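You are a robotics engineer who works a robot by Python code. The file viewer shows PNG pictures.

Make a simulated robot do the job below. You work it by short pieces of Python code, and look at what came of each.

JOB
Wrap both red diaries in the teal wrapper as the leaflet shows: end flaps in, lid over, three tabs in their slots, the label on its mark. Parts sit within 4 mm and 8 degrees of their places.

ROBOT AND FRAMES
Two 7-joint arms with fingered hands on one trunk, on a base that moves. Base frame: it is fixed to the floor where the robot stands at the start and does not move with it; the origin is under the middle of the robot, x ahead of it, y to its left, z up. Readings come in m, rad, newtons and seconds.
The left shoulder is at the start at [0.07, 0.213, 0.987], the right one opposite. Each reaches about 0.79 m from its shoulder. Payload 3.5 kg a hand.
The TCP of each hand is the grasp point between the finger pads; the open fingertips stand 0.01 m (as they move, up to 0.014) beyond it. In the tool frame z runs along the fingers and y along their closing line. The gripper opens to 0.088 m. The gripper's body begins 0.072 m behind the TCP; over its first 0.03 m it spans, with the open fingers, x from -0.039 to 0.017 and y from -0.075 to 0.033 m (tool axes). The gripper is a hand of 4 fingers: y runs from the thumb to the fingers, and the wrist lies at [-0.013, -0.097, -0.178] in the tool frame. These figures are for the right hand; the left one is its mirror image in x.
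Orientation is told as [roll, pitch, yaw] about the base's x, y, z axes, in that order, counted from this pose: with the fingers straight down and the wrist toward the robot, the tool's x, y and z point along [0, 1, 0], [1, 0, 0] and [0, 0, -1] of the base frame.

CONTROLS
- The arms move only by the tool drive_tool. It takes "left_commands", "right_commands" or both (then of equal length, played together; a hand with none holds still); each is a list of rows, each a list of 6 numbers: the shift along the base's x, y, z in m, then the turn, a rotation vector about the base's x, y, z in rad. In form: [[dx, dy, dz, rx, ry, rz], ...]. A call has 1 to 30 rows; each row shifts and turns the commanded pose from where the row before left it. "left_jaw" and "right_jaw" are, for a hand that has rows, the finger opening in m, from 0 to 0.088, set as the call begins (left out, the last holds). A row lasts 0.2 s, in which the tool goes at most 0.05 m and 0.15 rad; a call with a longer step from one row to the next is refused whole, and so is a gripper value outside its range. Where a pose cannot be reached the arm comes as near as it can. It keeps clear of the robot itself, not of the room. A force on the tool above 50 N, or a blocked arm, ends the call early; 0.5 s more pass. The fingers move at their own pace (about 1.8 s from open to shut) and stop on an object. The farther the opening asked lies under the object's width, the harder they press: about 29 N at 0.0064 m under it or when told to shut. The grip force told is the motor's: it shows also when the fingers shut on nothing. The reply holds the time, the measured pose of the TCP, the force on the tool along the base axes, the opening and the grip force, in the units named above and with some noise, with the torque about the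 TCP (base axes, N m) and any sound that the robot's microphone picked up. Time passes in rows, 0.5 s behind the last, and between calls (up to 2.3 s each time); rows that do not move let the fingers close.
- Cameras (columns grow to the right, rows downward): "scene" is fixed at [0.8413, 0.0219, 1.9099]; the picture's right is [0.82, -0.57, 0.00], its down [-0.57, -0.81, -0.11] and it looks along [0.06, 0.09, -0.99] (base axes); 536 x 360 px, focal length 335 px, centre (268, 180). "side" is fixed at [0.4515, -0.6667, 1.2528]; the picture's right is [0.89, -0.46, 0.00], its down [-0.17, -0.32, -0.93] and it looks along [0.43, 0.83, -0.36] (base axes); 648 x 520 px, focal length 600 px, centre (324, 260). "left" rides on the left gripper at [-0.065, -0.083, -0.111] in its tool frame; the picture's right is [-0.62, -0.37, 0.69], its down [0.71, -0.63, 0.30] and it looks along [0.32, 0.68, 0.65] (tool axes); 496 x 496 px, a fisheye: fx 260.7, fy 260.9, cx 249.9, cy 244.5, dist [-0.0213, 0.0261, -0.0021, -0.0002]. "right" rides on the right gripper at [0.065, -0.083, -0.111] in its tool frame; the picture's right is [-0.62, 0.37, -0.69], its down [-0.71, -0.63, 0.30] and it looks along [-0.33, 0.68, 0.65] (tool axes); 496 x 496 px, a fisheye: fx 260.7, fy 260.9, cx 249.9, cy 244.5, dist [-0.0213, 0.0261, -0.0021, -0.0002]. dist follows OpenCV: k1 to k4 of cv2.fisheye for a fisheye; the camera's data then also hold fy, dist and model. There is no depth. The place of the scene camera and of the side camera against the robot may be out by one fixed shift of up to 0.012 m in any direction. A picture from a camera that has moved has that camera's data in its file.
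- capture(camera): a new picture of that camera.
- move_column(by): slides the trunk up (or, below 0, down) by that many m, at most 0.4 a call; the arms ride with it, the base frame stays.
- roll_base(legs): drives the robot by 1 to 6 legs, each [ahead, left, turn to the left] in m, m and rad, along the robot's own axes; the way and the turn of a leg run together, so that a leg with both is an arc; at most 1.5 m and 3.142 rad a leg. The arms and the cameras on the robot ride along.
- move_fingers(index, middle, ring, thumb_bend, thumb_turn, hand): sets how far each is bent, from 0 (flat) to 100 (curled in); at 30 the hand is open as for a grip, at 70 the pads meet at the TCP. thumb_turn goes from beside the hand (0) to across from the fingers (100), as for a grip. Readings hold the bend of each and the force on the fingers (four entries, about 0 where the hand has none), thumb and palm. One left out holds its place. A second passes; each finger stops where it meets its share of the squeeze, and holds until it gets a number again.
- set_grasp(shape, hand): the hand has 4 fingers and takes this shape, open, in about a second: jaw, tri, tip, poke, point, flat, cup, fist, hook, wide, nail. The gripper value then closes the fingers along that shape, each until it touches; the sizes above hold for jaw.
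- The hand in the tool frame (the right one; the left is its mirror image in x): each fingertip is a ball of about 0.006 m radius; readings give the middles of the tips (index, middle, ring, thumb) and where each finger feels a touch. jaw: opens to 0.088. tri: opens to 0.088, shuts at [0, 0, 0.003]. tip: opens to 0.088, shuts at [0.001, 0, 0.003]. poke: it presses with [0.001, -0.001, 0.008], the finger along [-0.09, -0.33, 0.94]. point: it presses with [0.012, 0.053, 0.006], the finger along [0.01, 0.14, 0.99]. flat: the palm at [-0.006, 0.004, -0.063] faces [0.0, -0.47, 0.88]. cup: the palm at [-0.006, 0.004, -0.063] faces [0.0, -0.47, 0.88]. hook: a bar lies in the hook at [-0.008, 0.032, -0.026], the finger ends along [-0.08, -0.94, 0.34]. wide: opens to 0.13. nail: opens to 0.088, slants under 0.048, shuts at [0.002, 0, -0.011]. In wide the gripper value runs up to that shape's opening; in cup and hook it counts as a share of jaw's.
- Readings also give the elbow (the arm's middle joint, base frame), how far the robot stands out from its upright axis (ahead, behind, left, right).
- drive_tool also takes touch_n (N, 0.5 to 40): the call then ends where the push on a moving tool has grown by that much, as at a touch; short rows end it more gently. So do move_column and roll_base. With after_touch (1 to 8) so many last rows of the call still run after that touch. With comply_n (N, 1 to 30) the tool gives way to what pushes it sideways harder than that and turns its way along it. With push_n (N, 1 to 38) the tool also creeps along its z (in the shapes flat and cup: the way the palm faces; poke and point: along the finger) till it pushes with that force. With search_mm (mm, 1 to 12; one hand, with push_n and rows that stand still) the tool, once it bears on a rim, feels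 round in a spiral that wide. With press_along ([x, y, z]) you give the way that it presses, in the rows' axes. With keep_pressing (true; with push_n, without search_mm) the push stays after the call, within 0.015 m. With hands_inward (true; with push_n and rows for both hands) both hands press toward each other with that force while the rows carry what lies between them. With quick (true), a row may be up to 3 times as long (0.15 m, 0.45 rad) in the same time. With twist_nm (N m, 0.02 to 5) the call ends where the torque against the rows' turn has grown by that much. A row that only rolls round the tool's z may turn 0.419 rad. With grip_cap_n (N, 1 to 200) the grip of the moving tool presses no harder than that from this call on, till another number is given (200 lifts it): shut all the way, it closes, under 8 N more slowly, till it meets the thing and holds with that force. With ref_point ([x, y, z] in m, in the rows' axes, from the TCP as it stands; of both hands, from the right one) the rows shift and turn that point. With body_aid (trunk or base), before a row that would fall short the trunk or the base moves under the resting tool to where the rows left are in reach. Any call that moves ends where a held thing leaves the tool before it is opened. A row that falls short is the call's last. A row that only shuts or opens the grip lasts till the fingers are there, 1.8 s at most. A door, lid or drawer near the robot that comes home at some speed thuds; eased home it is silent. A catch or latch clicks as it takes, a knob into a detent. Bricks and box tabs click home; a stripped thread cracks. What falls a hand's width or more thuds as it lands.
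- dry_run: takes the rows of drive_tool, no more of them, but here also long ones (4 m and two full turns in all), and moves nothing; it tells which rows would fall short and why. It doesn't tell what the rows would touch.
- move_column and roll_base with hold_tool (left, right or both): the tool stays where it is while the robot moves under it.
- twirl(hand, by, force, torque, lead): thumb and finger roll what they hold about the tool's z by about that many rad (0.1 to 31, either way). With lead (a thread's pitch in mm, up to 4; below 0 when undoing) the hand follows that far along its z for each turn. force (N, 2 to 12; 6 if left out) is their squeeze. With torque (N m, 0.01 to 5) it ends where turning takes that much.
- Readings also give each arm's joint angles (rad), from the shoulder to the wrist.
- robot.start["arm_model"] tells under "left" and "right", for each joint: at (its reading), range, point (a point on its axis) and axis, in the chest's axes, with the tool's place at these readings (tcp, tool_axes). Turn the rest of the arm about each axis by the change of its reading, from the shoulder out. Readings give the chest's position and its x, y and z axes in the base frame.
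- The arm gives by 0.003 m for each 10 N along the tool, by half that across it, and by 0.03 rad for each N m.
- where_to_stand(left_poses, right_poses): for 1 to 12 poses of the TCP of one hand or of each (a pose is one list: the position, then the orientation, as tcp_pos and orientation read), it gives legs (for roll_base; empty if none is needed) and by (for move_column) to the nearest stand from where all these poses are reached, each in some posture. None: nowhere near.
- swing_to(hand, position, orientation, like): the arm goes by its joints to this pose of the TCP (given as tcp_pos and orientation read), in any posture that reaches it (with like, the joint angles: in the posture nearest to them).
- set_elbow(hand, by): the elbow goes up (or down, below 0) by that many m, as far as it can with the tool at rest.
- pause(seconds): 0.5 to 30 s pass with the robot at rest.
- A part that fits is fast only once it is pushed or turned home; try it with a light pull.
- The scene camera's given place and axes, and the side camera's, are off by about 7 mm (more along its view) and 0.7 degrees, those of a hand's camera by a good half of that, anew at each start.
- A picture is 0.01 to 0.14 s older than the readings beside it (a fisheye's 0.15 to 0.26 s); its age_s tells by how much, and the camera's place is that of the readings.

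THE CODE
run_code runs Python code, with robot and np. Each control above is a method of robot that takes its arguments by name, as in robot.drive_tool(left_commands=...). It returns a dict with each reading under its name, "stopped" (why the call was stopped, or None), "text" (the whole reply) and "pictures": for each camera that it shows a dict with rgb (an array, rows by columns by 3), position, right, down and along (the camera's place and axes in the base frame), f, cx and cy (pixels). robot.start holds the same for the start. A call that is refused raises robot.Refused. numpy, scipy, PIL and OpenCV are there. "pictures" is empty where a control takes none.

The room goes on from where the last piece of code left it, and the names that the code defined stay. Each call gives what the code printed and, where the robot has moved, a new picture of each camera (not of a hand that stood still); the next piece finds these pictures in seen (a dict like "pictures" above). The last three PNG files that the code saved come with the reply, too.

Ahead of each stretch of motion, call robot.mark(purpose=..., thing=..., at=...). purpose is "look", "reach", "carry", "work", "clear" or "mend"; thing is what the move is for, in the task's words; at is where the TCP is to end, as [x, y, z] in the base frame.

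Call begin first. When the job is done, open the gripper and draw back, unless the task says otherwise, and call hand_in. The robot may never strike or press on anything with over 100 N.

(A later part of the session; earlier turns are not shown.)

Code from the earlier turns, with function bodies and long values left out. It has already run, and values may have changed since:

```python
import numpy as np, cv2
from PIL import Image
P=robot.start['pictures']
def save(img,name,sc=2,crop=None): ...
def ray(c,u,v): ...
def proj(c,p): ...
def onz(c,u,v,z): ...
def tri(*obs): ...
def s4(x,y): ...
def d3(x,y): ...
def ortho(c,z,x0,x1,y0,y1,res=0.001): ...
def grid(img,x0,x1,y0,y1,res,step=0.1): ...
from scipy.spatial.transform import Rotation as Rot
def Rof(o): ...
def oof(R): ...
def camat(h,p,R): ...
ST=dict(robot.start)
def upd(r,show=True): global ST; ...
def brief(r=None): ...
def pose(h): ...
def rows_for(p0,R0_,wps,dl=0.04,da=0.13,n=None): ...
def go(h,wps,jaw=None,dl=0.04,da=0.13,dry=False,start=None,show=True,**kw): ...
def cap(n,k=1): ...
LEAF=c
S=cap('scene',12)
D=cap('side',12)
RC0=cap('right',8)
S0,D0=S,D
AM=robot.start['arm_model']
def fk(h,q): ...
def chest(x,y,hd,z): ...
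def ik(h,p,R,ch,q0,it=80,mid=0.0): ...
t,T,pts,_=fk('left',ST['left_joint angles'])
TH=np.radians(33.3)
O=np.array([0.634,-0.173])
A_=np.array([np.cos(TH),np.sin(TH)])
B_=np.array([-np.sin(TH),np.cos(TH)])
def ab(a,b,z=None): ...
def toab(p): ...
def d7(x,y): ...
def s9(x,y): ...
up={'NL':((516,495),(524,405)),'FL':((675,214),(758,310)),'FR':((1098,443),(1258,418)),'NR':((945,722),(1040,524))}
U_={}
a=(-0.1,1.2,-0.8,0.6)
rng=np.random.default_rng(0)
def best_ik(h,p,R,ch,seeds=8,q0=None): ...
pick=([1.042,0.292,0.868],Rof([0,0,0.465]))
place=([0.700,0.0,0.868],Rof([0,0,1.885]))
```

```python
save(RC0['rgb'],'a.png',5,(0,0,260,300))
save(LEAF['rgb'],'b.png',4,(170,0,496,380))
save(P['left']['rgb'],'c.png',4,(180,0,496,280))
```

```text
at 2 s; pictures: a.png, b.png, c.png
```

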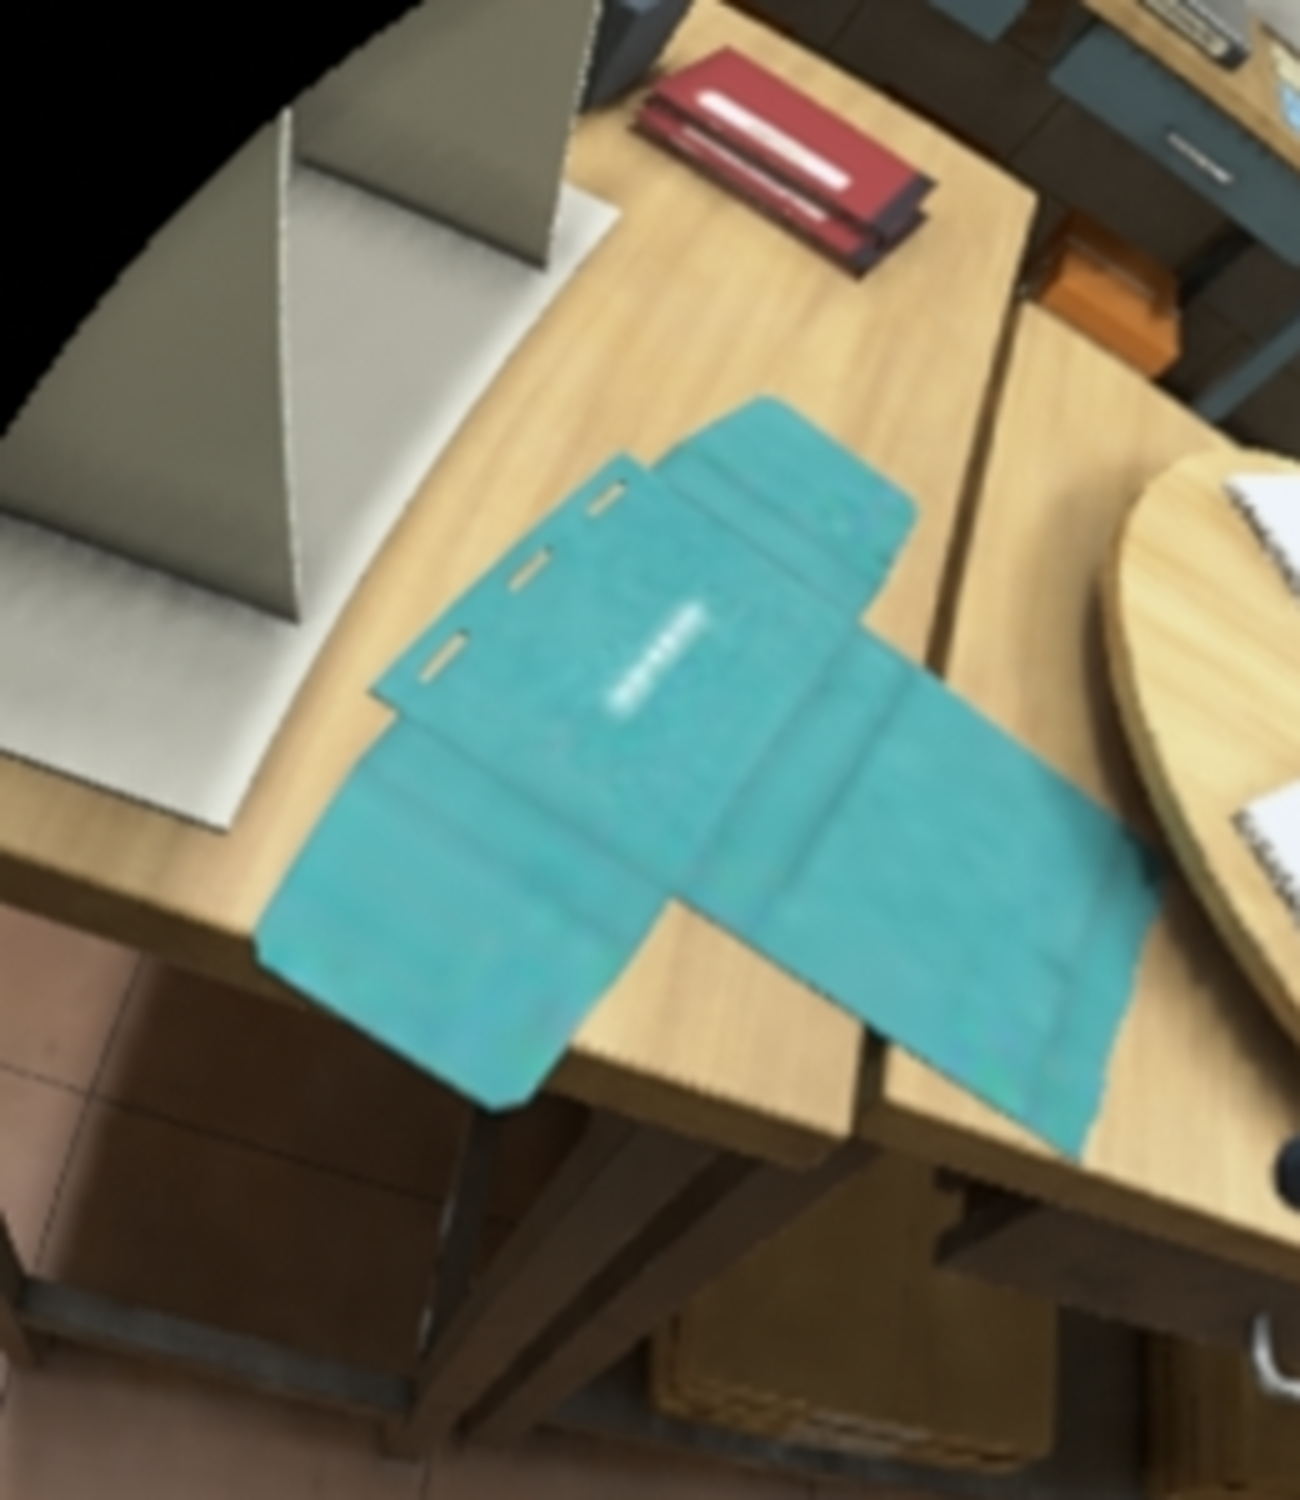

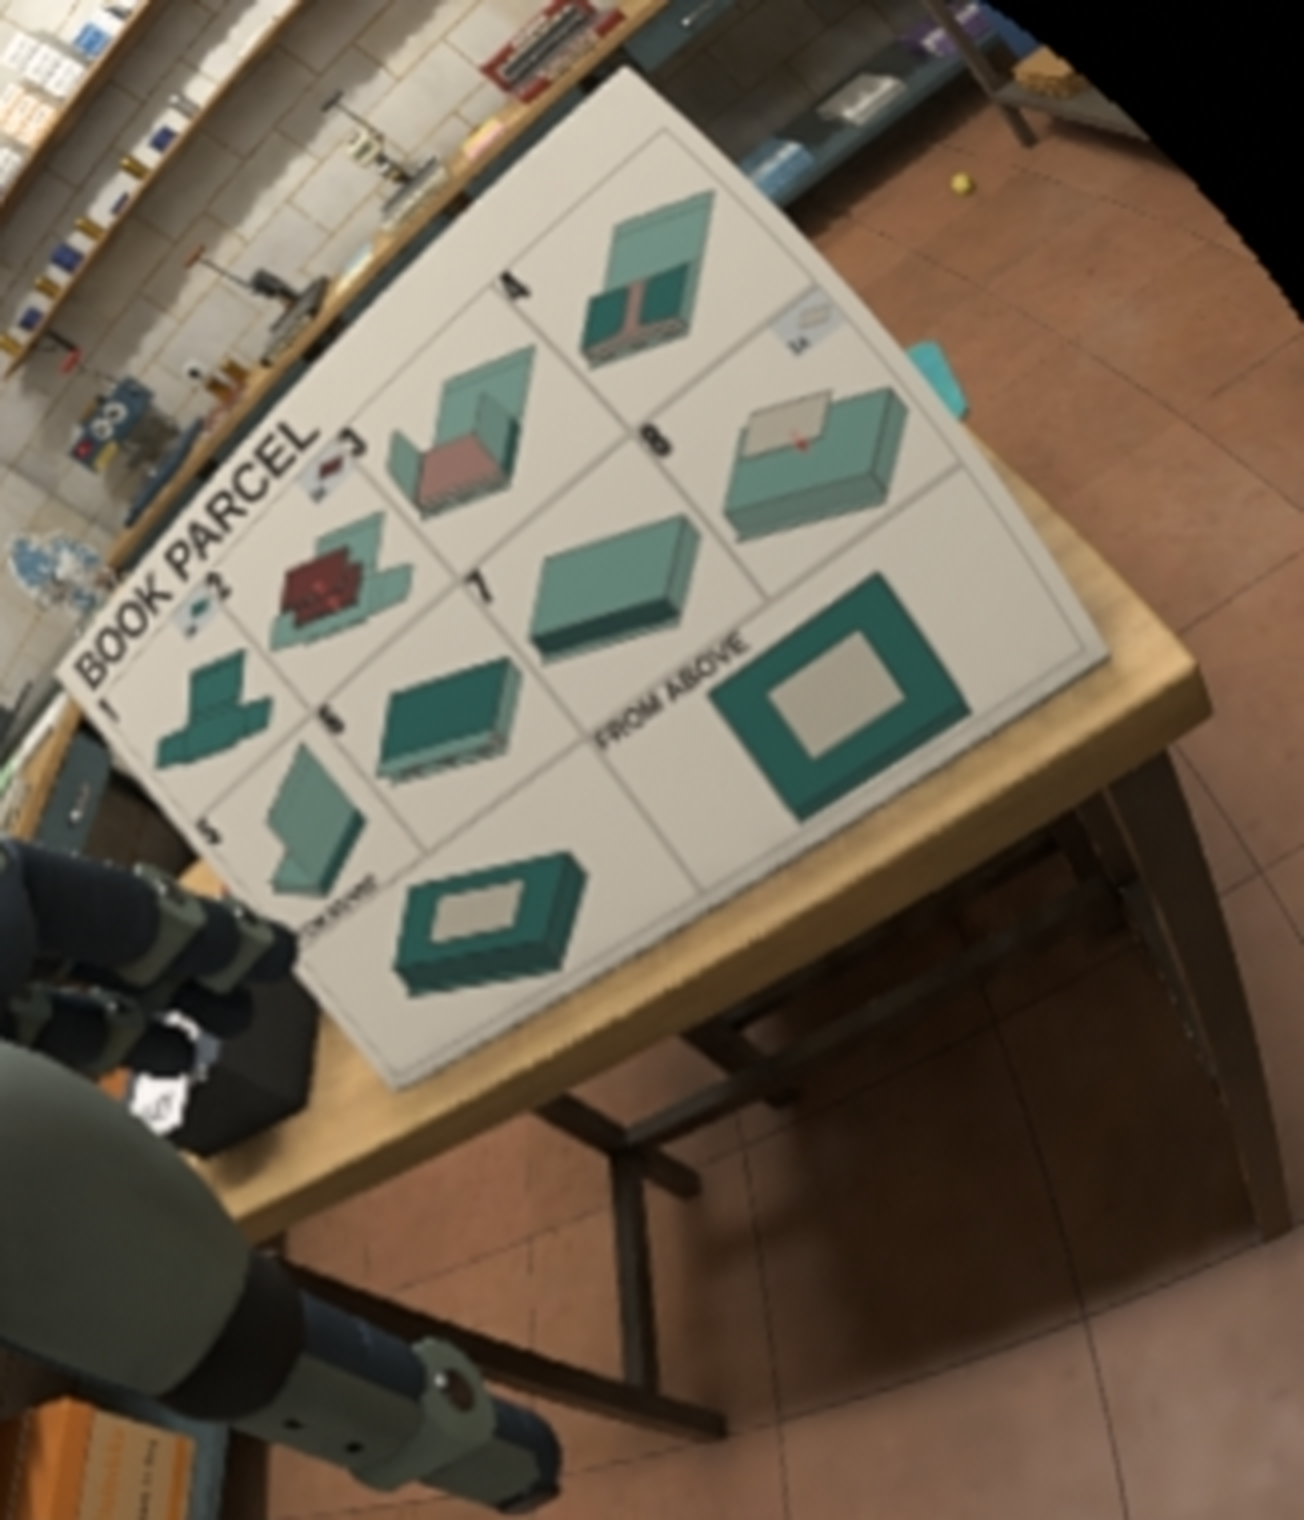

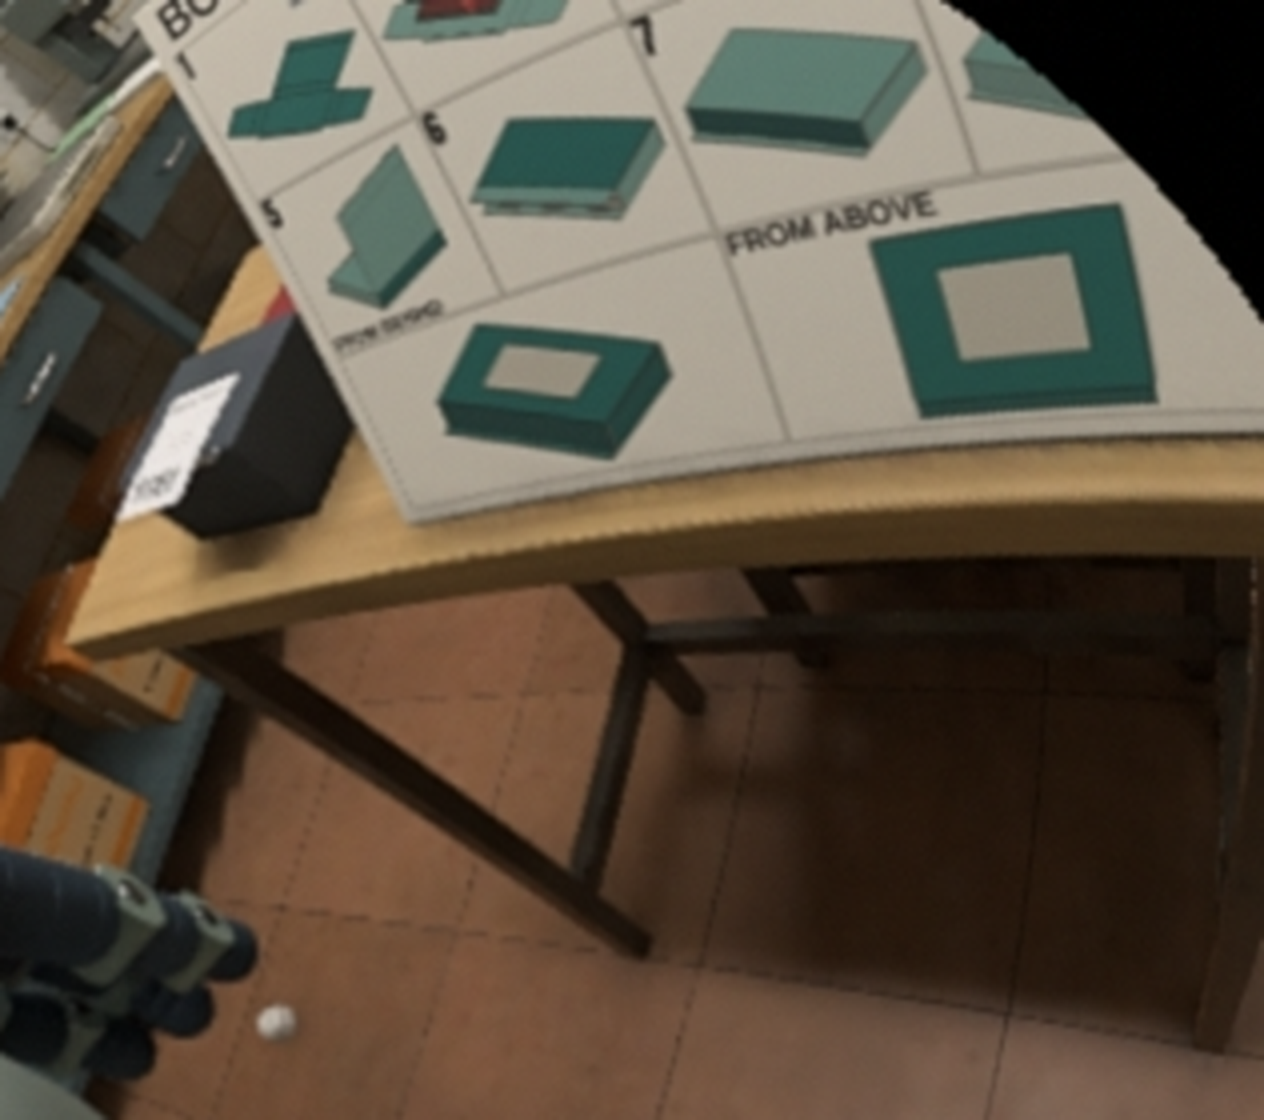

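```python
from scipy.optimize import least_squares
PIC={'S':('scene',S0),'D':('side',D0),'R0':('right',RC0),'L0':('left',P['left']),'L1':('left',LEAF)}
OBS=[]
def add(pic,x0,y0,sc,d,sig=0.7):
    for k,(x,y) in d.items(): OBS.append((pic,k,x0+x/sc-0.5,y0+y/sc-0.5,sig))
add('S',100,10,4,{'w_slotL':(533,790),'w_slotR':(398,972),'w_innerR':(530,1076),'w_innerL':(668,887),'w_lidR':(722,1217),'t_c':(598,1192),'t_FR':(961,254),'t_FL':(459,62),'t_NL':(63,974),'t2_FL':(898,463),'t2_NL':(622,1176),'standA':(333,1047),'standB':(539,545),'leafTF':(436,437),'leafTN':(155,1105),'w_s1':(522,827),'w_s2':(477,889),'w_s3':(432,950),'ball':(586,5)})
add('D',90,160,3,{'w_slotL':(560,432),'w_slotR':(255,557),'w_innerR':(441,675),'w_innerL':(752,518),'w_lidR':(792,886),'t_c':(516,836),'t2_FL':(1112,286),'t2_NL':(580,815),'standA':(95,612),'standB':(633,294),'w_s1':(527,457),'w_s2':(432,497),'w_s3':(327,541),'ribA':(222,521),'ribB':(539,337)})
add('D',0,0,1,{'leafTF':(278,107),'t_FR':(482,227)},1)
add('S',180,55,9,{'u_NL':(516,495),'u_FL':(675,214),'u_FR':(1098,443),'u_NR':(945,722),'l_NR':(912,795),'l_NL':(503,540),'l_FR':(1080,528),'lab_o1':(143,88),'lab_o2':(50,263),'lab_i1':(402,203),'lab_i2':(313,383),'box_NR':(410,505),'box_FR':(553,195),'boxb_NR':(428,565)})
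add('D',240,170,7,{'u_NL':(524,405),'u_FL':(758,310),'u_FR':(1258,418),'u_NR':(1040,524),'l_NL':(505,459),'l_NR':(1003,599),'l_FR':(1246,489),'lab_i1':(447,147),'lab_i2':(318,198),'lab_o1':(200,103),'box_NR':(395,252),'box_FR':(628,155),'boxb_NR':(400,495)})
add('R0',0,0,5,{'w_slotL':(624,452),'w_slotR':(369,691),'w_innerR':(674,897),'w_innerL':(862,621),'w_lidR':(1080,1163),'t_c':(848,1135),'t_FR':(1037,197),'t2_FL':(1026,303),'t2_NL':(886,1092),'standA':(228,829),'standB':(621,212),'w_s1':(606,499),'w_s2':(531,569),'w_s3':(444,657),'ribA':(299,624),'ribB':(547,273),'u_NL':(647,92),'u_FL':(727,45),'u_FR':(938,181),'u_NR':(874,226)})
add('L1',170,0,4,{'leafTF':(55,668),'leafTN':(627,64),'t_NL':(1196,668),'leafBF':(400,1092),'g1':(591,738),'g2':(463,580),'g3':(424,853),'g4':(767,600),'g5':(701,892),'boxb_NL':(213,1157),'boxb_NR':(306,1112)})
add('L1',0,0,1,{'ball':(264.5,405.5)},1)
add('L0',180,0,4,{'leafTF':(135,15),'t_FL':(67,640),'leafBF':(413,522),'g1':(718,233),'g2':(621,20),'g3':(505,296),'g4':(978,175),'g5':(790,440),'ball':(276,1023),'lab_o1':(116,521),'lab_o2':(180,503),'lab_i2':(241,372),'boxb_NL':(206,541),'boxb_NR':(311,513),'box_NR':(294,314)})
COR={k:np.zeros(6) for k in ['scene','side','left','right']}
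def corr(name,c,cor=None):
    x=(cor or COR)[name];M=np.stack([c['right'],c['down'],c['along']],1)
    d=dict(c);d['position']=c['position']+M@x[:3];M2=M@Rot.from_rotvec(x[3:]).as_matrix()
    d['right'],d['down'],d['along']=M2.T;return d
KNOWN={};PT={}
def bundle(verbose=True):
    global COR,PT,ZT
    names=sorted({o[1] for o in OBS if o[1] not in KNOWN and sum(q[1]==o[1] for q in OBS)>1})
    obs=[o for o in OBS if o[1] in names or o[1] in KNOWN]
    X0=[PT[n] if n in PT else tri(*[(PIC[o[0]][1],o[2],o[3]) for o in obs if o[1]==n])[0] for n in names]
    cn=list(COR);pk=[k for k in PIC if PIC[k][0] in('left','right')]
    def un(x):
        cor={k:x[6*i:6*i+6] for i,k in enumerate(cn)};pts=dict(zip(names,x[28+6*len(pk):].reshape(-1,3)));pts.update(KNOWN)
        return cor,x[24:27],x[27],dict(zip(pk,x[28:28+6*len(pk)].reshape(-1,6))),pts
    def f(x):
        cor,sh,zt,pp,pts=un(x);r=[]
        cams={k:corr(n,c,{n:cor[n]+pp.get(k,0)}) for k,(n,c) in PIC.items()}
        for k,c in cams.items():
            oo=[o for o in obs if o[0]==k]
            if oo: r+=list(((proj(c,np.array([pts[o[1]] for o in oo]))-np.array([o[2:4] for o in oo]))/np.array([[o[4]] for o in oo])).ravel())
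        for k,c in [('scene',S0),('side',D0)]:
            M=np.stack([c['right'],c['down'],c['along']],1)
            r+=list((cor[k][:3]-M.T@sh)/np.array([.004,.004,.007]))+list(cor[k][3:]/0.008)
        for k in ['left','right']: r+=list(cor[k][:3]/0.0025)+list(cor[k][3:]/0.005)
        for k in pk: r+=list(pp[k][:3]/0.001)+list(pp[k][3:]/0.002)
        r+=list(sh/0.006)
        for n in names:
            if n.startswith('w_'): r.append((pts[n][2]-zt-0.0015)/0.0005)
            if n.startswith(('t_','t2_')): r.append((pts[n][2]-zt)/0.002)
        if 'ZKNOWN' in globals(): r.append((zt-ZKNOWN)/0.0007)
        return np.array(r)
    x0=np.r_[np.concatenate([COR[k] for k in cn]),0,0,0,0.855,np.zeros(6*len(pk)),np.ravel(X0)]
    s=least_squares(f,x0,loss='soft_l1',f_scale=1.5,x_scale=0.01,max_nfev=25)
    COR,sh,ZT,pp,PT=un(s.x);print('cost',s.cost,'n',len(s.fun),'zt',ZT,'sh',sh)
    for k in COR: print(k,COR[k])
    if verbose:
        for n in names: print(n,PT[n],toab(PT[n]))
bundle()
l1=corr('left',LEAF);print('foot',toab(onz(l1,170+1272/4,1238/4,0)),toab(onz(corr('right',RC0),400/5,1462/5,0)))
```

```text
cost 90.30688521148994 n 279 zt 0.8597910768767573 sh [-0.     -0.0021  0.0013]
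scene [ 0.0022  0.0025 -0.0049 -0.0109  0.005   0.0046]
side [ 0.0006 -0.0002 -0.001  -0.0031 -0.003  -0.0037]
left [ 0.0015  0.0018 -0.0032 -0.0021  0.001   0.0031]
right [-0.0003 -0.0008 -0.0001  0.0033 -0.0017  0.0037]
ball [1.4291 1.0566 0.0379] [1.3397 0.5912]
box_FR [1.0166 0.3979 0.9326] [0.6332 0.2671]
box_NR [0.9149 0.3395 0.9321] [0.5161 0.2742]
boxb_NL [0.8483 0.4814 0.9142] [0.5383 0.4293]
boxb_NR [0.9537 0.4254 0.8162] [0.5957 0.3246]
g1 [0.5959 0.273  0.9666] [0.213  0.3937]
g2 [0.5948 0.2568 1.0469] [0.2032 0.3808]
g3 [0.7255 0.3028 0.9391] [0.3377 0.3475]
g4 [0.5655 0.1699 0.9234] [0.131  0.3242]
g5 [0.608  0.2861 0.8657] [0.2303 0.398 ]
l_FR [1.1104 0.213  0.8711] [0.6101 0.0611]
l_NL [0.941  0.3278 0.8711] [0.5316 0.2501]
l_NR [1.0046 0.1698 0.872 ] [0.498  0.0831]
lab_i1 [0.9715 0.4253 0.9339] [0.6106 0.3148]
lab_i2 [0.9131 0.3892 0.9353] [0.542  0.3166]
lab_o1 [0.9253 0.507  0.9345] [0.6168 0.4084]
lab_o2 [0.8639 0.474  0.9343] [0.5474 0.4145]
leafBF [0.7742 0.4058 0.8641] [0.4349 0.4068]
leafTF [0.8568 0.2814 1.1269] [0.4357 0.2575]
leafTN [0.5041 0.0514 1.1254] [0.0146 0.2589]
ribA [0.5916 0.0749 0.8624] [0.1007 0.2304]
ribB [0.8028 0.2096 0.8635] [0.3512 0.2271]
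standA [0.5265 0.0196 0.8628] [0.0159 0.22  ]
standB [0.88   0.2489 0.8621] [0.4372 0.2176]
t2_FL [1.1535 0.1369 0.8584] [ 0.6043 -0.0261]
t2_NL [ 0.6527 -0.1881  0.8586] [ 0.0073 -0.0229]
t_FL [1.0571 0.6179 0.8602] [0.7879 0.4287]
t_FR [1.2997 0.2473 0.8591] [ 0.7871 -0.0142]
t_NL [0.3871 0.1872 0.8594] [-0.0086  0.4366]
t_c [ 0.6289 -0.1883  0.8582] [-0.0126 -0.01  ]
u_FL [1.056  0.3866 0.8826] [0.6599 0.2361]
u_FR [1.1289 0.2332 0.8832] [0.6367 0.0678]
u_NL [0.9514 0.3357 0.8821] [0.5446 0.2509]
u_NR [1.0258 0.1868 0.8833] [0.525  0.0856]
w_innerL [ 0.808  -0.0304  0.8613] [0.2237 0.0236]
w_innerR [ 0.6382 -0.0868  0.8612] [0.0509 0.0697]
w_lidR [ 0.6975 -0.2579  0.8615] [ 0.0065 -0.1058]
w_s1 [0.7401 0.0739 0.8613] [0.2243 0.1481]
w_s2 [0.6849 0.0552 0.8614] [0.1679 0.1628]
w_s3 [0.6294 0.0366 0.8613] [0.1112 0.1778]
w_slotL [0.7654 0.093  0.8614] [0.2559 0.1502]
w_slotR [0.5974 0.038  0.8612] [0.0853 0.1964]
foot [0.0307 0.3968] [-0.0017  0.0224]
at 2 s; pictures: none, as the robot has not moved
```

```python
def Rz(a): return Rot.from_euler('z',a).as_matrix()
def base(): return np.array(ST['robot x, y, heading'])
def leg_to(x,y,hd,b=None):
    b=base() if b is None else b;th=hd-b[2];d=Rz(-b[2])[:2,:2]@(np.array([x,y])-b[:2])
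    k=1 if abs(th)<1e-6 else (th/2)/np.sin(th/2)
    v=k*Rz(-th/2)[:2,:2]@d;return [float(v[0]),float(v[1]),float(th)]
def arc(leg,s,b=None):
    b=base() if b is None else b;th=leg[2]*s;k=1 if abs(th)<1e-6 else np.sin(th/2)/(th/2)
    return np.r_[b[:2]+Rz(b[2]+th/2)[:2,:2]@np.array(leg[:2])*s*k,b[2]+th]
B1=np.r_[ab(-0.29,0.19),1.6];leg=leg_to(*B1);print(B1,leg)
rel=Rz(-1.6)[:2,:2]@(ab(0.30,0.09)-B1[:2]);print(rel)
for s in np.linspace(0,1,9):
    b=arc(leg,s);M=Rz(b[2])[:2,:2]
    print(toab(b).round(3),'R',toab(b[:2]+M@rel).round(3),'L',toab(b[:2]+M@[0.50,0.43]).round(3))
go('right',[([*rel,0.93],Rof([0,0,-1.135]))],dry=True)
```

```text
[ 0.2873 -0.1734  1.6   ] [0.08294929259099194, -0.3648778987372935, 1.601]
[ 0.2242 -0.5548]
[-0.433  0.493] R [-0.551 -0.093] L [0.221 0.577]
[-0.445  0.448] R [-0.444 -0.15 ] L [0.179 0.661]
[-0.448  0.402] R [-0.328 -0.185] L [0.121 0.734]
[-0.442  0.355] R [-0.207 -0.195] L [0.051 0.794]
[-0.426  0.311] R [-0.087 -0.182] L [-0.031  0.839]
[-0.402  0.271] R [ 0.029 -0.145] L [-0.12   0.867]
[-0.37   0.237] R [ 0.134 -0.085] L [-0.212  0.877]
[-0.332  0.209] R [ 0.226 -0.006] L [-0.305  0.868]
[-0.29  0.19] R [0.3  0.09] L [-0.394  0.841]
11 right hand would fall short: row 2, 3, 4, 5, 6, 7, 8, 9, 10, 11 (row 2: joint 1, 5 at its end (1 is at the shoulder); short by 0.038 m and 0.105 rad; another posture of the arm reaches the last pose; with body_aid the robot looks for a place from which the rows are in reach)
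right fingertips at the last pose, as now bent (base frame): [[0.248, -0.599, 0.93], [0.236, -0.606, 0.929], [0.224, -0.612, 0.932], [0.202, -0.512, 0.93]]
at 2 s; pictures: scene, side
```

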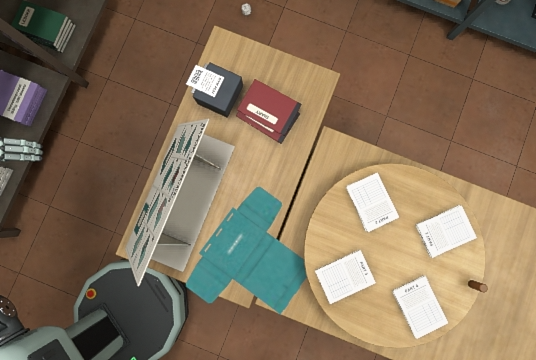

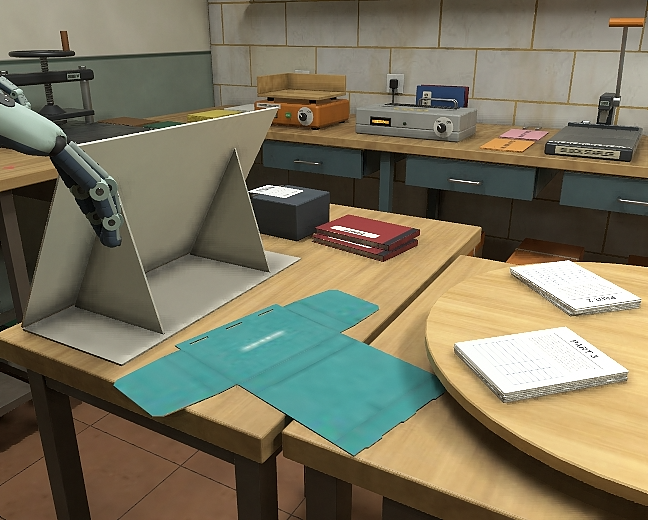

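```python
def track(h,q,ch,wps,p,R,mid=0.05,pr=True,dl=0.04):
    rg=np.array(AM[h]['range']);out=[]
    for w in wps:
        rows=rows_for(p,R,[w[:2]],dl);worst=0;mm=9
        c1=w[2] if len(w)>2 else ch
        for i,r in enumerate(rows):
            p=p+np.array(r[:3]);R=Rot.from_rotvec(r[3:]).as_matrix()@R
            s=(i+1)/len(rows);cc=(ch[0]*(1-s)+c1[0]*s,c1[1])
            q,e,pts=ik(h,p,R,cc,q,25,0);worst=max(worst,e);mm=min(mm,np.min(np.minimum(q-rg[:,0],rg[:,1]-q)));out.append((q,e,pts))
        ch=c1
        if pr: print('  err %.3f marg %.2f'%(worst,mm),q.round(2),'elbow',toab(pts[3]).round(2),pts[3][2].round(2))
    return out
ch=chest(*B1,1.117);p0=ab(0.30,0.09,1.03);Rp=Rof([0,0,0.465]);Rq=Rof([0,0,1.885])
for e,m,q,pts in best_ik('right',p0,Rp,ch,6):
    print(round(e,4),round(m,2),q.round(2),toab(pts[3]).round(2),pts[3][2].round(2))
    if e<1e-3:
        ch2=chest(*B1,1.26)
        track('right',q,ch,[([1.0405,0.2856,0.93],Rp),([1.0405,0.2856,0.871],Rp),(ab(0.45,0.11,0.92),Rp),(ab(0.45,0.11,1.06),Rp,ch2),([0.70,0,0.92],Rq),([0.70,0,0.86],Rq)],p0,Rp)
```

```text
0.0001 0.22 [ 2.61  0.01 -1.58  2.29 -0.68 -0.06  0.06] [0.03 0.25] 1.37
  err 0.000 marg 0.35 [ 2.    0.78 -0.93  0.7  -0.45 -0.48  0.67] elbow [0.21 0.17] 1.18
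  err 0.000 marg 0.63 [ 1.83  0.81 -0.81  0.66 -0.41 -0.4   0.69] elbow [0.22 0.17] 1.15
  err 0.000 marg 0.73 [ 2.24  0.43 -1.24  1.7  -0.57  0.07  0.42] elbow [0.16 0.24] 1.27
  err 0.000 marg 0.73 [ 2.23  0.43 -1.23  1.7  -0.57  0.07  0.42] elbow [0.16 0.24] 1.41
  err 0.000 marg 0.11 [ 2.19  1.04 -1.28  2.26 -1.32  0.02 -1.94] elbow [0.21 0.09] 1.33
  err 0.000 marg 0.24 [ 2.16  1.24 -1.05  2.11 -1.12  0.09 -1.95] elbow [0.21 0.04] 1.29
0.0 0.04 [ 0.7   2.53  2.41  2.27  1.07 -0.01 -0.22] [ 0.02 -0.07] 1.31
  err 0.000 marg 0.04 [-1.01  2.31  2.53  0.78 -0.05 -0.53  0.24] elbow [0.21 0.16] 1.2
  err 0.011 marg 0.04 [-1.11  2.31  2.53  0.86 -0.11 -0.37  0.33] elbow [0.22 0.17] 1.18
  err 0.000 marg 0.04 [-0.47  2.52  2.18  1.73 -0.03 -0.01  0.08] elbow [0.15 0.14] 1.31
  err 0.000 marg 0.04 [-0.47  2.52  2.18  1.73 -0.03 -0.01  0.08] elbow [0.15 0.14] 1.45
  err 0.000 marg 0.05 [-0.33  2.06  1.56  2.28 -0.94 -0.04 -1.99] elbow [0.18 0.02] 1.37
  err 0.000 marg 0.30 [-0.31  1.84  1.63  2.13 -0.87  0.03 -2.01] elbow [ 0.19 -0.  ] 1.31
0.0001 0.22 [ 2.57  0.01 -1.6   2.29 -0.72 -0.05  0.06] [0.04 0.25] 1.37
  err 0.000 marg 0.35 [ 1.99  0.78 -0.95  0.69 -0.48 -0.47  0.7 ] elbow [0.21 0.17] 1.18
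  err 0.000 marg 0.62 [ 1.82  0.81 -0.84  0.65 -0.44 -0.39  0.72] elbow [0.22 0.17] 1.14
  err 0.000 marg 0.76 [ 2.21  0.42 -1.26  1.7  -0.6   0.08  0.44] elbow [0.16 0.24] 1.26
  err 0.000 marg 0.76 [ 2.21  0.42 -1.25  1.7  -0.6   0.08  0.44] elbow [0.16 0.24] 1.41
  err 0.000 marg 0.09 [ 2.15  1.04 -1.26  2.26 -1.35  0.02 -1.94] elbow [0.21 0.09] 1.32
  err 0.000 marg 0.21 [ 2.11  1.23 -1.02  2.11 -1.14  0.09 -1.94] elbow [0.21 0.05] 1.29
0.0001 0.23 [ 2.46  0.02 -1.69  2.28 -0.87 -0.04  0.09] [0.05 0.27] 1.35
  err 0.000 marg 0.36 [ 1.95  0.78 -1.03  0.65 -0.58 -0.44  0.81] elbow [0.22 0.18] 1.17
  err 0.000 marg 0.58 [ 1.78  0.81 -0.92  0.61 -0.53 -0.37  0.83] elbow [0.22 0.18] 1.14
  err 0.000 marg 0.74 [ 2.1   0.39 -1.33  1.68 -0.72  0.12  0.52] elbow [0.17 0.26] 1.25
  err 0.000 marg 0.74 [ 2.1   0.39 -1.33  1.68 -0.72  0.12  0.52] elbow [0.17 0.26] 1.39
  err 0.000 marg 0.04 [ 2.09  1.03 -1.24  2.26 -1.39  0.03 -1.94] elbow [0.22 0.1 ] 1.32
  err 0.000 marg 0.18 [ 2.05  1.21 -0.98  2.1  -1.18  0.1  -1.94] elbow [0.21 0.05] 1.28
0.1165 0.04 [-0.82  2.53  1.24  2.01 -1.43  0.15 -0.11] [0.17 0.17] 1.28
0.0 0.04 [ 0.7   2.53  2.41  2.27  1.07 -0.01 -0.22] [ 0.02 -0.07] 1.31
  err 0.000 marg 0.04 [-1.01  2.31  2.53  0.78 -0.05 -0.53  0.24] elbow [0.21 0.16] 1.2
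  err 0.011 marg 0.04 [-1.11  2.31  2.53  0.86 -0.11 -0.37  0.33] elbow [0.22 0.17] 1.18
  err 0.000 marg 0.04 [-0.47  2.52  2.18  1.73 -0.03 -0.01  0.08] elbow [0.15 0.14] 1.31
  err 0.000 marg 0.04 [-0.47  2.52  2.18  1.73 -0.03 -0.01  0.08] elbow [0.15 0.14] 1.45
  err 0.000 marg 0.05 [-0.33  2.06  1.56  2.28 -0.94 -0.04 -1.99] elbow [0.18 0.02] 1.37
  err 0.000 marg 0.30 [-0.31  1.84  1.63  2.13 -0.87  0.03 -2.01] elbow [ 0.19 -0.  ] 1.31
0.0001 0.23 [ 2.39  0.03 -1.75  2.28 -0.96 -0.02  0.1 ] [0.06 0.28] 1.34
  err 0.000 marg 0.36 [ 1.92  0.78 -1.08  0.62 -0.64 -0.42  0.88] elbow [0.22 0.17] 1.17
  err 0.000 marg 0.55 [ 1.75  0.81 -0.97  0.58 -0.58 -0.35  0.91] elbow [0.22 0.17] 1.13
  err 0.000 marg 0.66 [ 2.04  0.38 -1.39  1.67 -0.8   0.15  0.57] elbow [0.17 0.27] 1.23
  err 0.000 marg 0.67 [ 2.03  0.38 -1.38  1.67 -0.8   0.16  0.57] elbow [0.17 0.27] 1.37
  err 0.000 marg 0.04 [ 2.1   1.03 -1.24  2.26 -1.38  0.03 -1.94] elbow [0.22 0.09] 1.32
  err 0.000 marg 0.18 [ 2.06  1.22 -0.99  2.1  -1.17  0.1  -1.94] elbow [0.21 0.05] 1.28
at 2 s; pictures: none, as the robot has not moved
```

```python
def manifold(h,p,R,ch,n=40,mmin=0.1):
    rg=np.array(AM[h]['range']);out=[]
    for _ in range(n):
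        q,e,pts=ik(h,p,R,ch,rng.uniform(rg[:,0]*0.85+0.15*rg.mean(1),rg[:,1]*0.85+0.15*rg.mean(1)),50,0)
        m=np.min(np.minimum(q-rg[:,0],rg[:,1]-q))
        if e<1e-3 and m>mmin: out.append((m,q,pts))
    return sorted(out,key=lambda x:x[1][6])
B1=np.r_[ab(-0.29,0.17),1.6]
ch=chest(*B1,1.127);p0=ab(0.43,0.10,0.98)
for m,q,pts in manifold('right',p0,Rp,ch): print(round(m,2),q.round(2),toab(pts[3]).round(2),pts[3][2].round(2))
```

```text
0.12 [ 0.2   2.26  2.45  1.78  0.79  0.04 -0.32] [ 0.12 -0.02] 1.3
0.15 [ 0.12  2.32  2.42  1.79  0.68  0.01 -0.26] [ 0.12 -0.01] 1.32
0.14 [ 2.83  0.5  -0.97  1.82  0.06 -0.09  0.06] [0.11 0.11] 1.36
0.16 [ 2.81  0.49 -0.98  1.82  0.03 -0.09  0.07] [0.11 0.11] 1.36
0.23 [ 2.73  0.45 -1.03  1.82 -0.08 -0.09  0.13] [0.12 0.13] 1.36
0.34 [ 2.63  0.4  -1.11  1.82 -0.23 -0.08  0.2 ] [0.12 0.16] 1.35
0.38 [ 2.58  0.38 -1.14  1.82 -0.29 -0.07  0.23] [0.12 0.17] 1.35
0.43 [ 2.54  0.36 -1.18  1.81 -0.35 -0.06  0.27] [0.12 0.19] 1.34
0.64 [ 2.17  0.27 -1.46  1.77 -0.82  0.05  0.51] [0.14 0.26] 1.28
0.42 [ 1.98  0.27 -1.61  1.74 -1.05  0.15  0.62] [0.15 0.28] 1.24
0.31 [ 1.88  0.27 -1.69  1.72 -1.16  0.21  0.67] [0.16 0.28] 1.22
0.24 [ 1.82  0.28 -1.74  1.71 -1.23  0.25  0.7 ] [0.16 0.28] 1.2
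0.12 [ 1.71  0.3  -1.84  1.68 -1.35  0.33  0.75] [0.17 0.28] 1.17
0.12 [ 1.71  0.31 -1.84  1.68 -1.35  0.33  0.75] [0.17 0.28] 1.17
0.11 [ 1.7   0.31 -1.84  1.68 -1.36  0.33  0.76] [0.17 0.28] 1.17
at 2 s; pictures: none, as the robot has not moved
```

```python
leg=leg_to(*B1);b=base()
rel=Rz(-1.6)[:2,:2]@(ab(0.43,0.10)-B1[:2]);w=b[:2]+Rz(b[2])[:2,:2]@rel
robot.mark(purpose='reach',thing='upper red diary',at=[1.0405,0.2856,0.872])
upd(robot.move_column(by=0.14),False)
upd(robot.swing_to(hand='right',position=[float(w[0]),float(w[1]),0.99],orientation=[0,0,float(0.465-1.6+b[2])],like=[2.63,0.4,-1.11,1.82,-0.23,-0.08,0.2]))
print(ST['right_joint angles'],ST['right_elbow'],ST['chest position'])
upd(robot.set_grasp(shape='wide',hand='right'));print(ST['right_fingertips'],ST['right_bend'])
print(leg_to(*B1),base())
```

```text
t 8.3 stopped: None
  L [0.4302 0.4681 1.2421] [ 0.001 -0.267 -0.597] F [-0.2, -1.0, 0.4] w 0.0875 g 0.1 ff [0.0, 0.0, 0.1, 0.0, 0.1, 0.1]
  R [ 0.3179 -0.6484  0.99  ] [-0.003 -0.002 -1.137] F [0.6, -0.2, -0.1] w 0.0876 g 0.1 ff [0.0, 0.0, 0.0, 0.1, 0.1, 0.0]
[2.665, 0.38, -1.119, 1.829, -0.216, -0.101, 0.187] [0.2024, -0.3478, 1.3577] [0.0025, -0.0003, 1.1269]
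t 9.2 stopped: None
  L [0.4301 0.4681 1.2421] [ 0.001 -0.267 -0.597] F [0.4, 0.9, 0.6] w 0.0875 g 0.0 ff [0.0, 0.0, 0.0, 0.0, 0.1, 0.0]
  R [ 0.3185 -0.6498  0.9898] [-0.003 -0.002 -1.137] F [0.4, 0.2, -0.3] w 0.128 g 0.0 ff [0.0, 0.1, 0.0, 0.1, 0.0, 0.1]
[[0.0051, 0.0697, -0.0131], [-0.009, 0.0698, -0.0099], [-0.0231, 0.0687, -0.0112], [-0.0003, -0.0694, -0.0111]] [13.0, 16.0, 14.0, 0.0, 100.0]
[0.0781180915966127, -0.3866556913039253, 1.601] [ 0.0009  0.0013 -0.001 ]
at 9 s; pictures: scene, right, left, side
```

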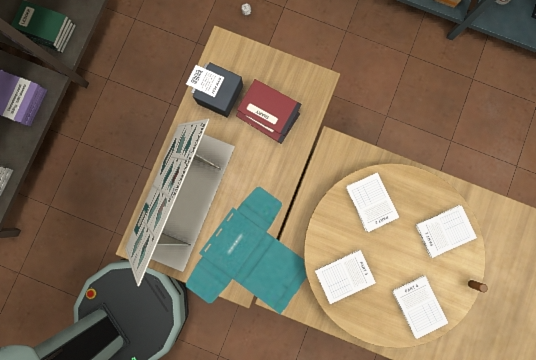

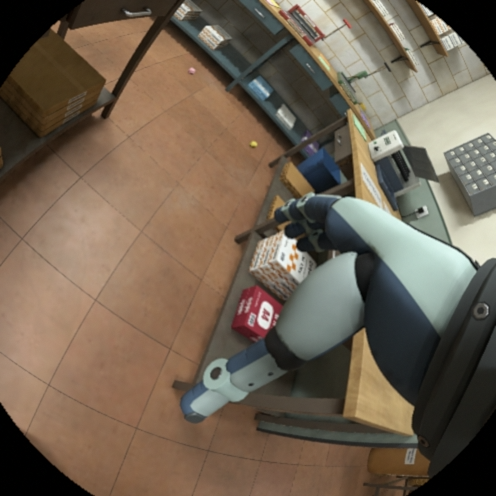

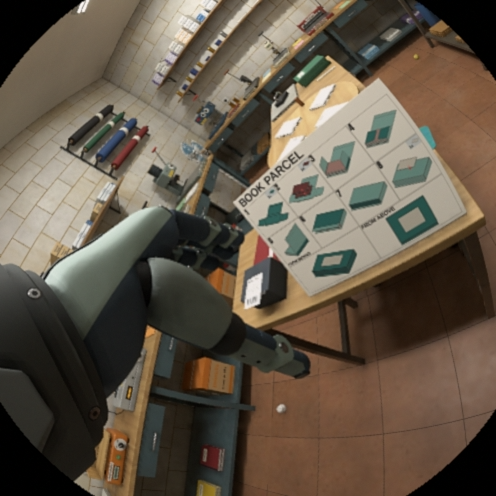

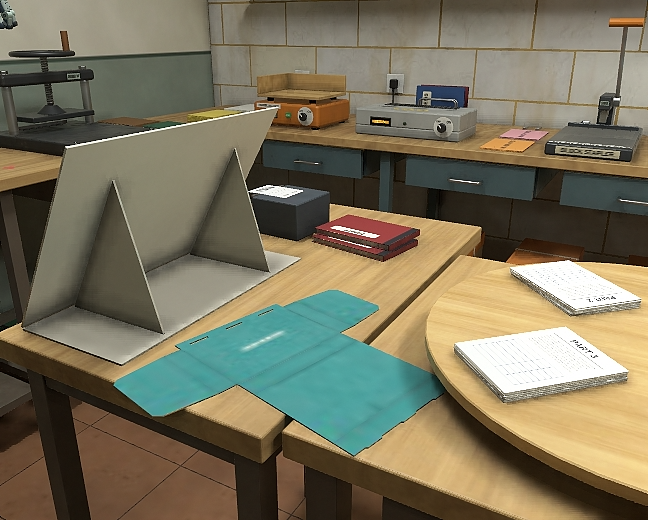

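```python
PIC['L2']=('left',cap('left',4))
upd(robot.roll_base(legs=[leg_to(*B1)]));print(base(),toab(base()),toab(ST['right_tcp_pos']),ST['chest position'],ST['right_fingertips'])
R1=cap('right',6);PIC['R1']=('right',R1)
save(R1['rgb'],'a.png',4,(0,0,330,330))
```

```text
t 13.6 stopped: None
  L [-0.1843  0.2231  1.2409] [ 0.003 -0.266  1.006] F [-0.3, 0.0, -0.3] w 0.0875 g 0.0 ff [0.0, 0.0, 0.0, 0.0, 0.1, 0.1]
  R [0.9366 0.1464 0.991 ] [-0.003 -0.001  0.466] F [-0.4, -0.1, 0.7] w 0.1294 g 0.3 ff [0.1, 0.0, 0.1, 0.1, 0.0, 0.0]
   ['cut short: leg 1']
[ 0.296  -0.1911  1.602 ] [-0.2924  0.1704] [0.4283 0.1008] [0.2966, -0.189, 1.1269] [[0.0051, 0.0697, -0.0131], [-0.0089, 0.0693, -0.0105], [-0.0227, 0.0711, -0.0145], [0.0004, -0.0706, -0.0132]]
at 14 s; pictures: scene, right, left, side, a.png
```

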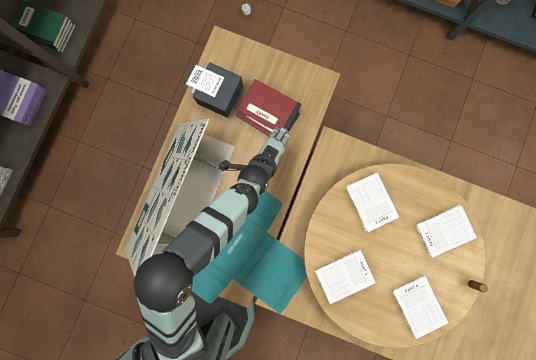

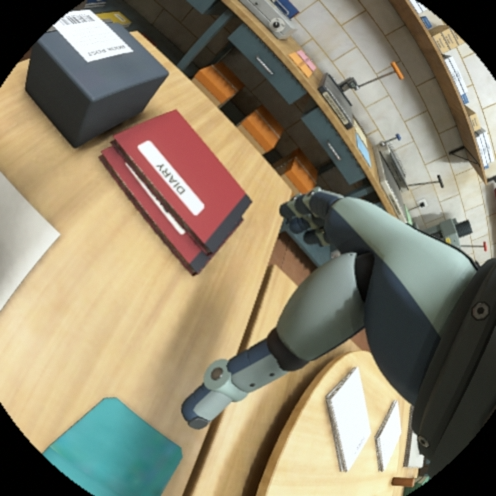

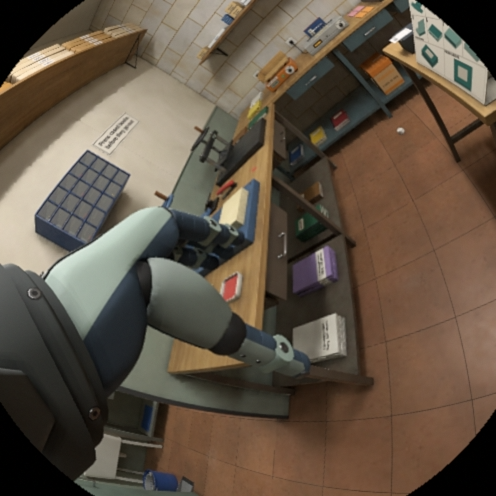

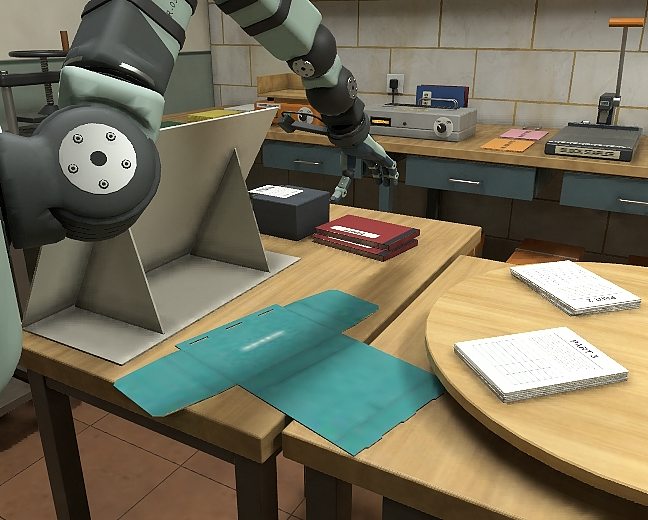

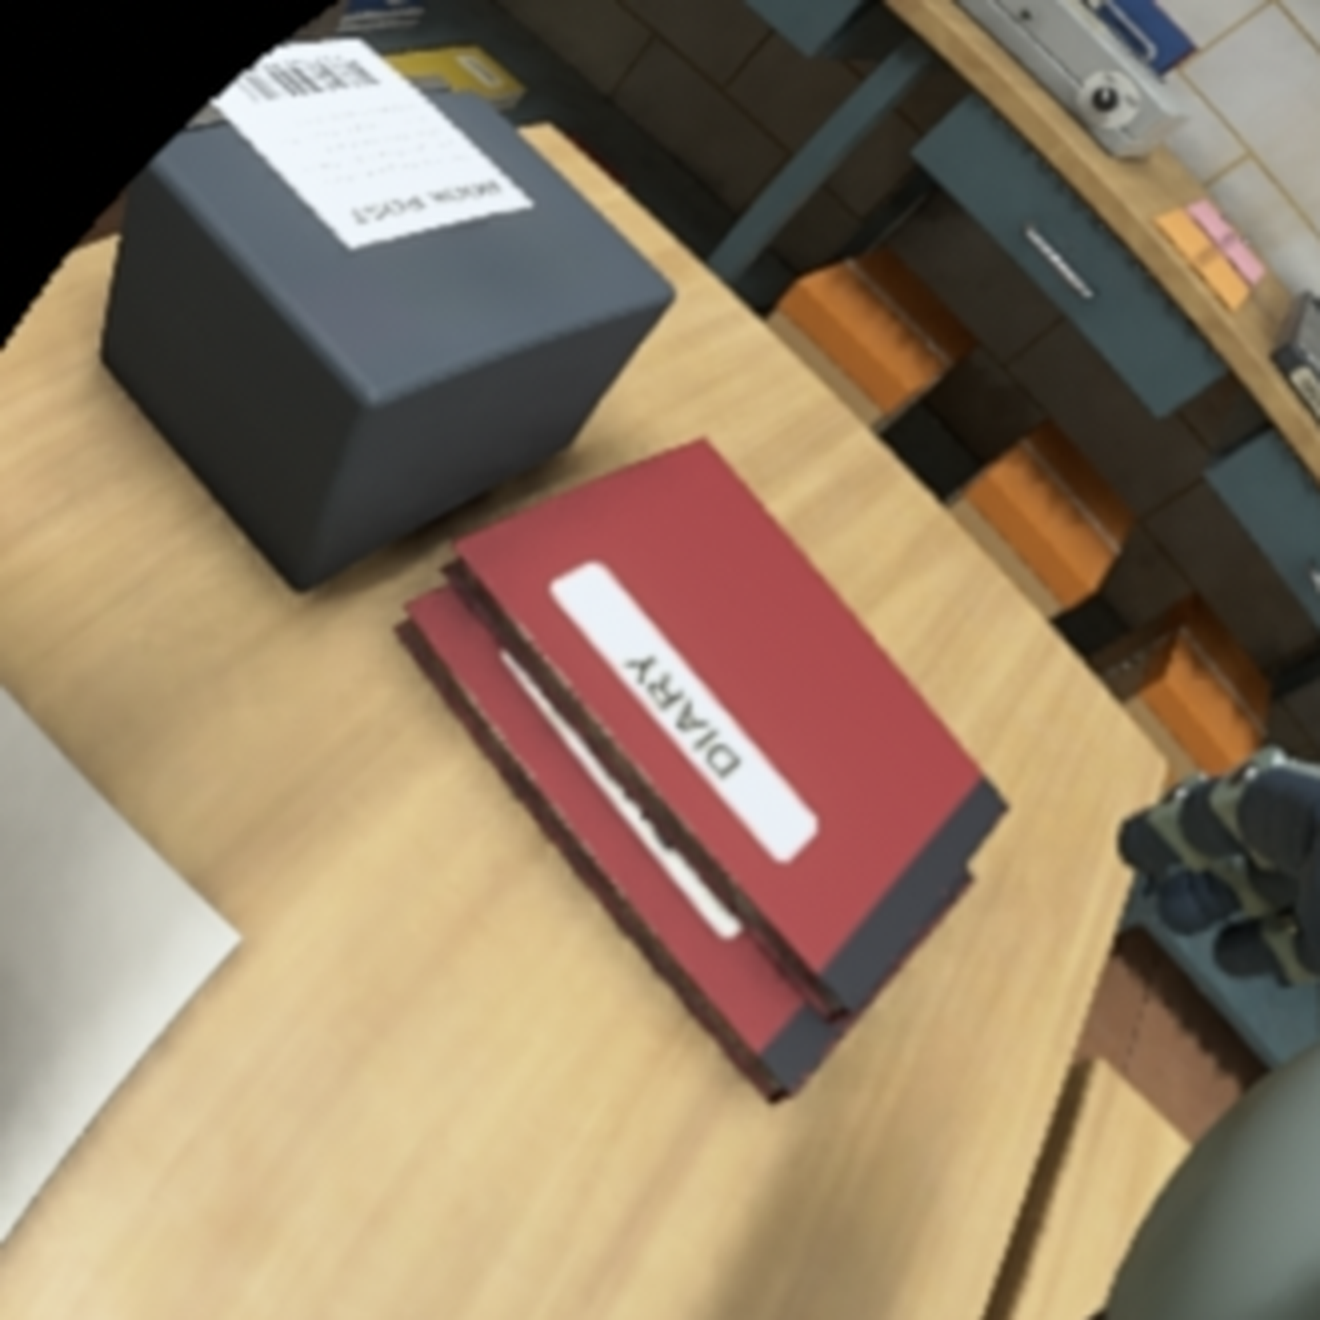

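```python
add('R1',0,0,4,{'u_NL':(453,543),'u_FL':(705,437),'u_FR':(1009,806),'u_NR':(852,1014),'l_NL':(403,606),'l_NR':(788,1094),'l_FR':(975,878),'standB':(243,938),'lab_i1':(534,205),'lab_i2':(352,249),'lab_o1':(360,41),'box_NR':(372,402),'box_FR':(676,294),'t_FR':(1168,765),'t2_FL':(1097,1058),'t_FL':(550,123)})
OBS[:]=[o for o in OBS if not o[1].startswith('boxb')]
bundle(False)
for n in PT:
    if n[:2] in('u_','l_','w_','la'): print(n,PT[n])
D1=cap('side',6);S1=cap('scene',6)
def tips(h):
    p,R=pose(h);return p+np.array(ST[h+'_fingertips'])@R.T
def draw(c,name,pts,sc,crop,fn,lines=None):
    c=corr(name,c);img=c['rgb'][crop[1]:crop[3],crop[0]:crop[2]]
    img=np.array(Image.fromarray(img).resize((int(img.shape[1]*sc),int(img.shape[0]*sc)),Image.LANCZOS))
    T=lambda p:((proj(c,p)+0.5-np.array(crop[:2]))*sc)
    if pts is not None and len(pts):
        for u in T(np.array(pts)): cv2.drawMarker(img,(int(u[0]),int(u[1])),(255,255,0),cv2.MARKER_CROSS,10,1)
    for l in lines or []:
        l=np.array(l);dense=np.concatenate([np.linspace(l[i],l[i+1],8) for i in range(len(l)-1)])
        cv2.polylines(img,[(T(dense)*16).astype(np.int32)],False,(255,255,0),1,cv2.LINE_AA,4)
    Image.fromarray(img).save(fn)
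draw(D1,'side',tips('right'),9,(300,120,420,220),'a.png')
draw(R1,'right',tips('right'),4,(150,150,420,450),'b.png')
draw(S1,'scene',tips('right'),10,(210,100,310,200),'c.png')
```

```text
cost 29.90490891952668 n 311 zt 0.8633329920219461 sh [-0.0009  0.0002 -0.0003]
scene [-0.0005  0.0017 -0.0009 -0.0144  0.0042  0.0034]
side [-0.0016  0.0003  0.004  -0.0005 -0.0047 -0.0031]
left [ 0.0019  0.0009 -0.0038 -0.0009  0.0024  0.0016]
right [-0.0003 -0.0009  0.0005  0.0052 -0.002   0.0027]
l_FR [1.1039 0.2122 0.8751]
l_NL [0.9342 0.3237 0.8754]
l_NR [0.9982 0.1691 0.8751]
lab_i1 [0.9662 0.4221 0.9383]
lab_i2 [0.9085 0.3879 0.9388]
lab_o1 [0.9199 0.5041 0.9371]
lab_o2 [0.8594 0.4717 0.9363]
u_FL [1.0495 0.3835 0.8868]
u_FR [1.1219 0.2318 0.887 ]
u_NL [0.9471 0.3352 0.8861]
u_NR [1.0183 0.1828 0.8883]
w_innerL [ 0.8039 -0.0302  0.8649]
w_innerR [ 0.6358 -0.0865  0.8648]
w_lidR [ 0.6944 -0.2562  0.865 ]
w_s1 [0.7367 0.0732 0.8649]
w_s2 [0.682  0.0545 0.8649]
w_s3 [0.6269 0.036  0.8649]
w_slotL [0.7617 0.0923 0.8649]
w_slotR [0.5953 0.0373 0.8648]
at 14 s; pictures: a.png, b.png, c.png
```

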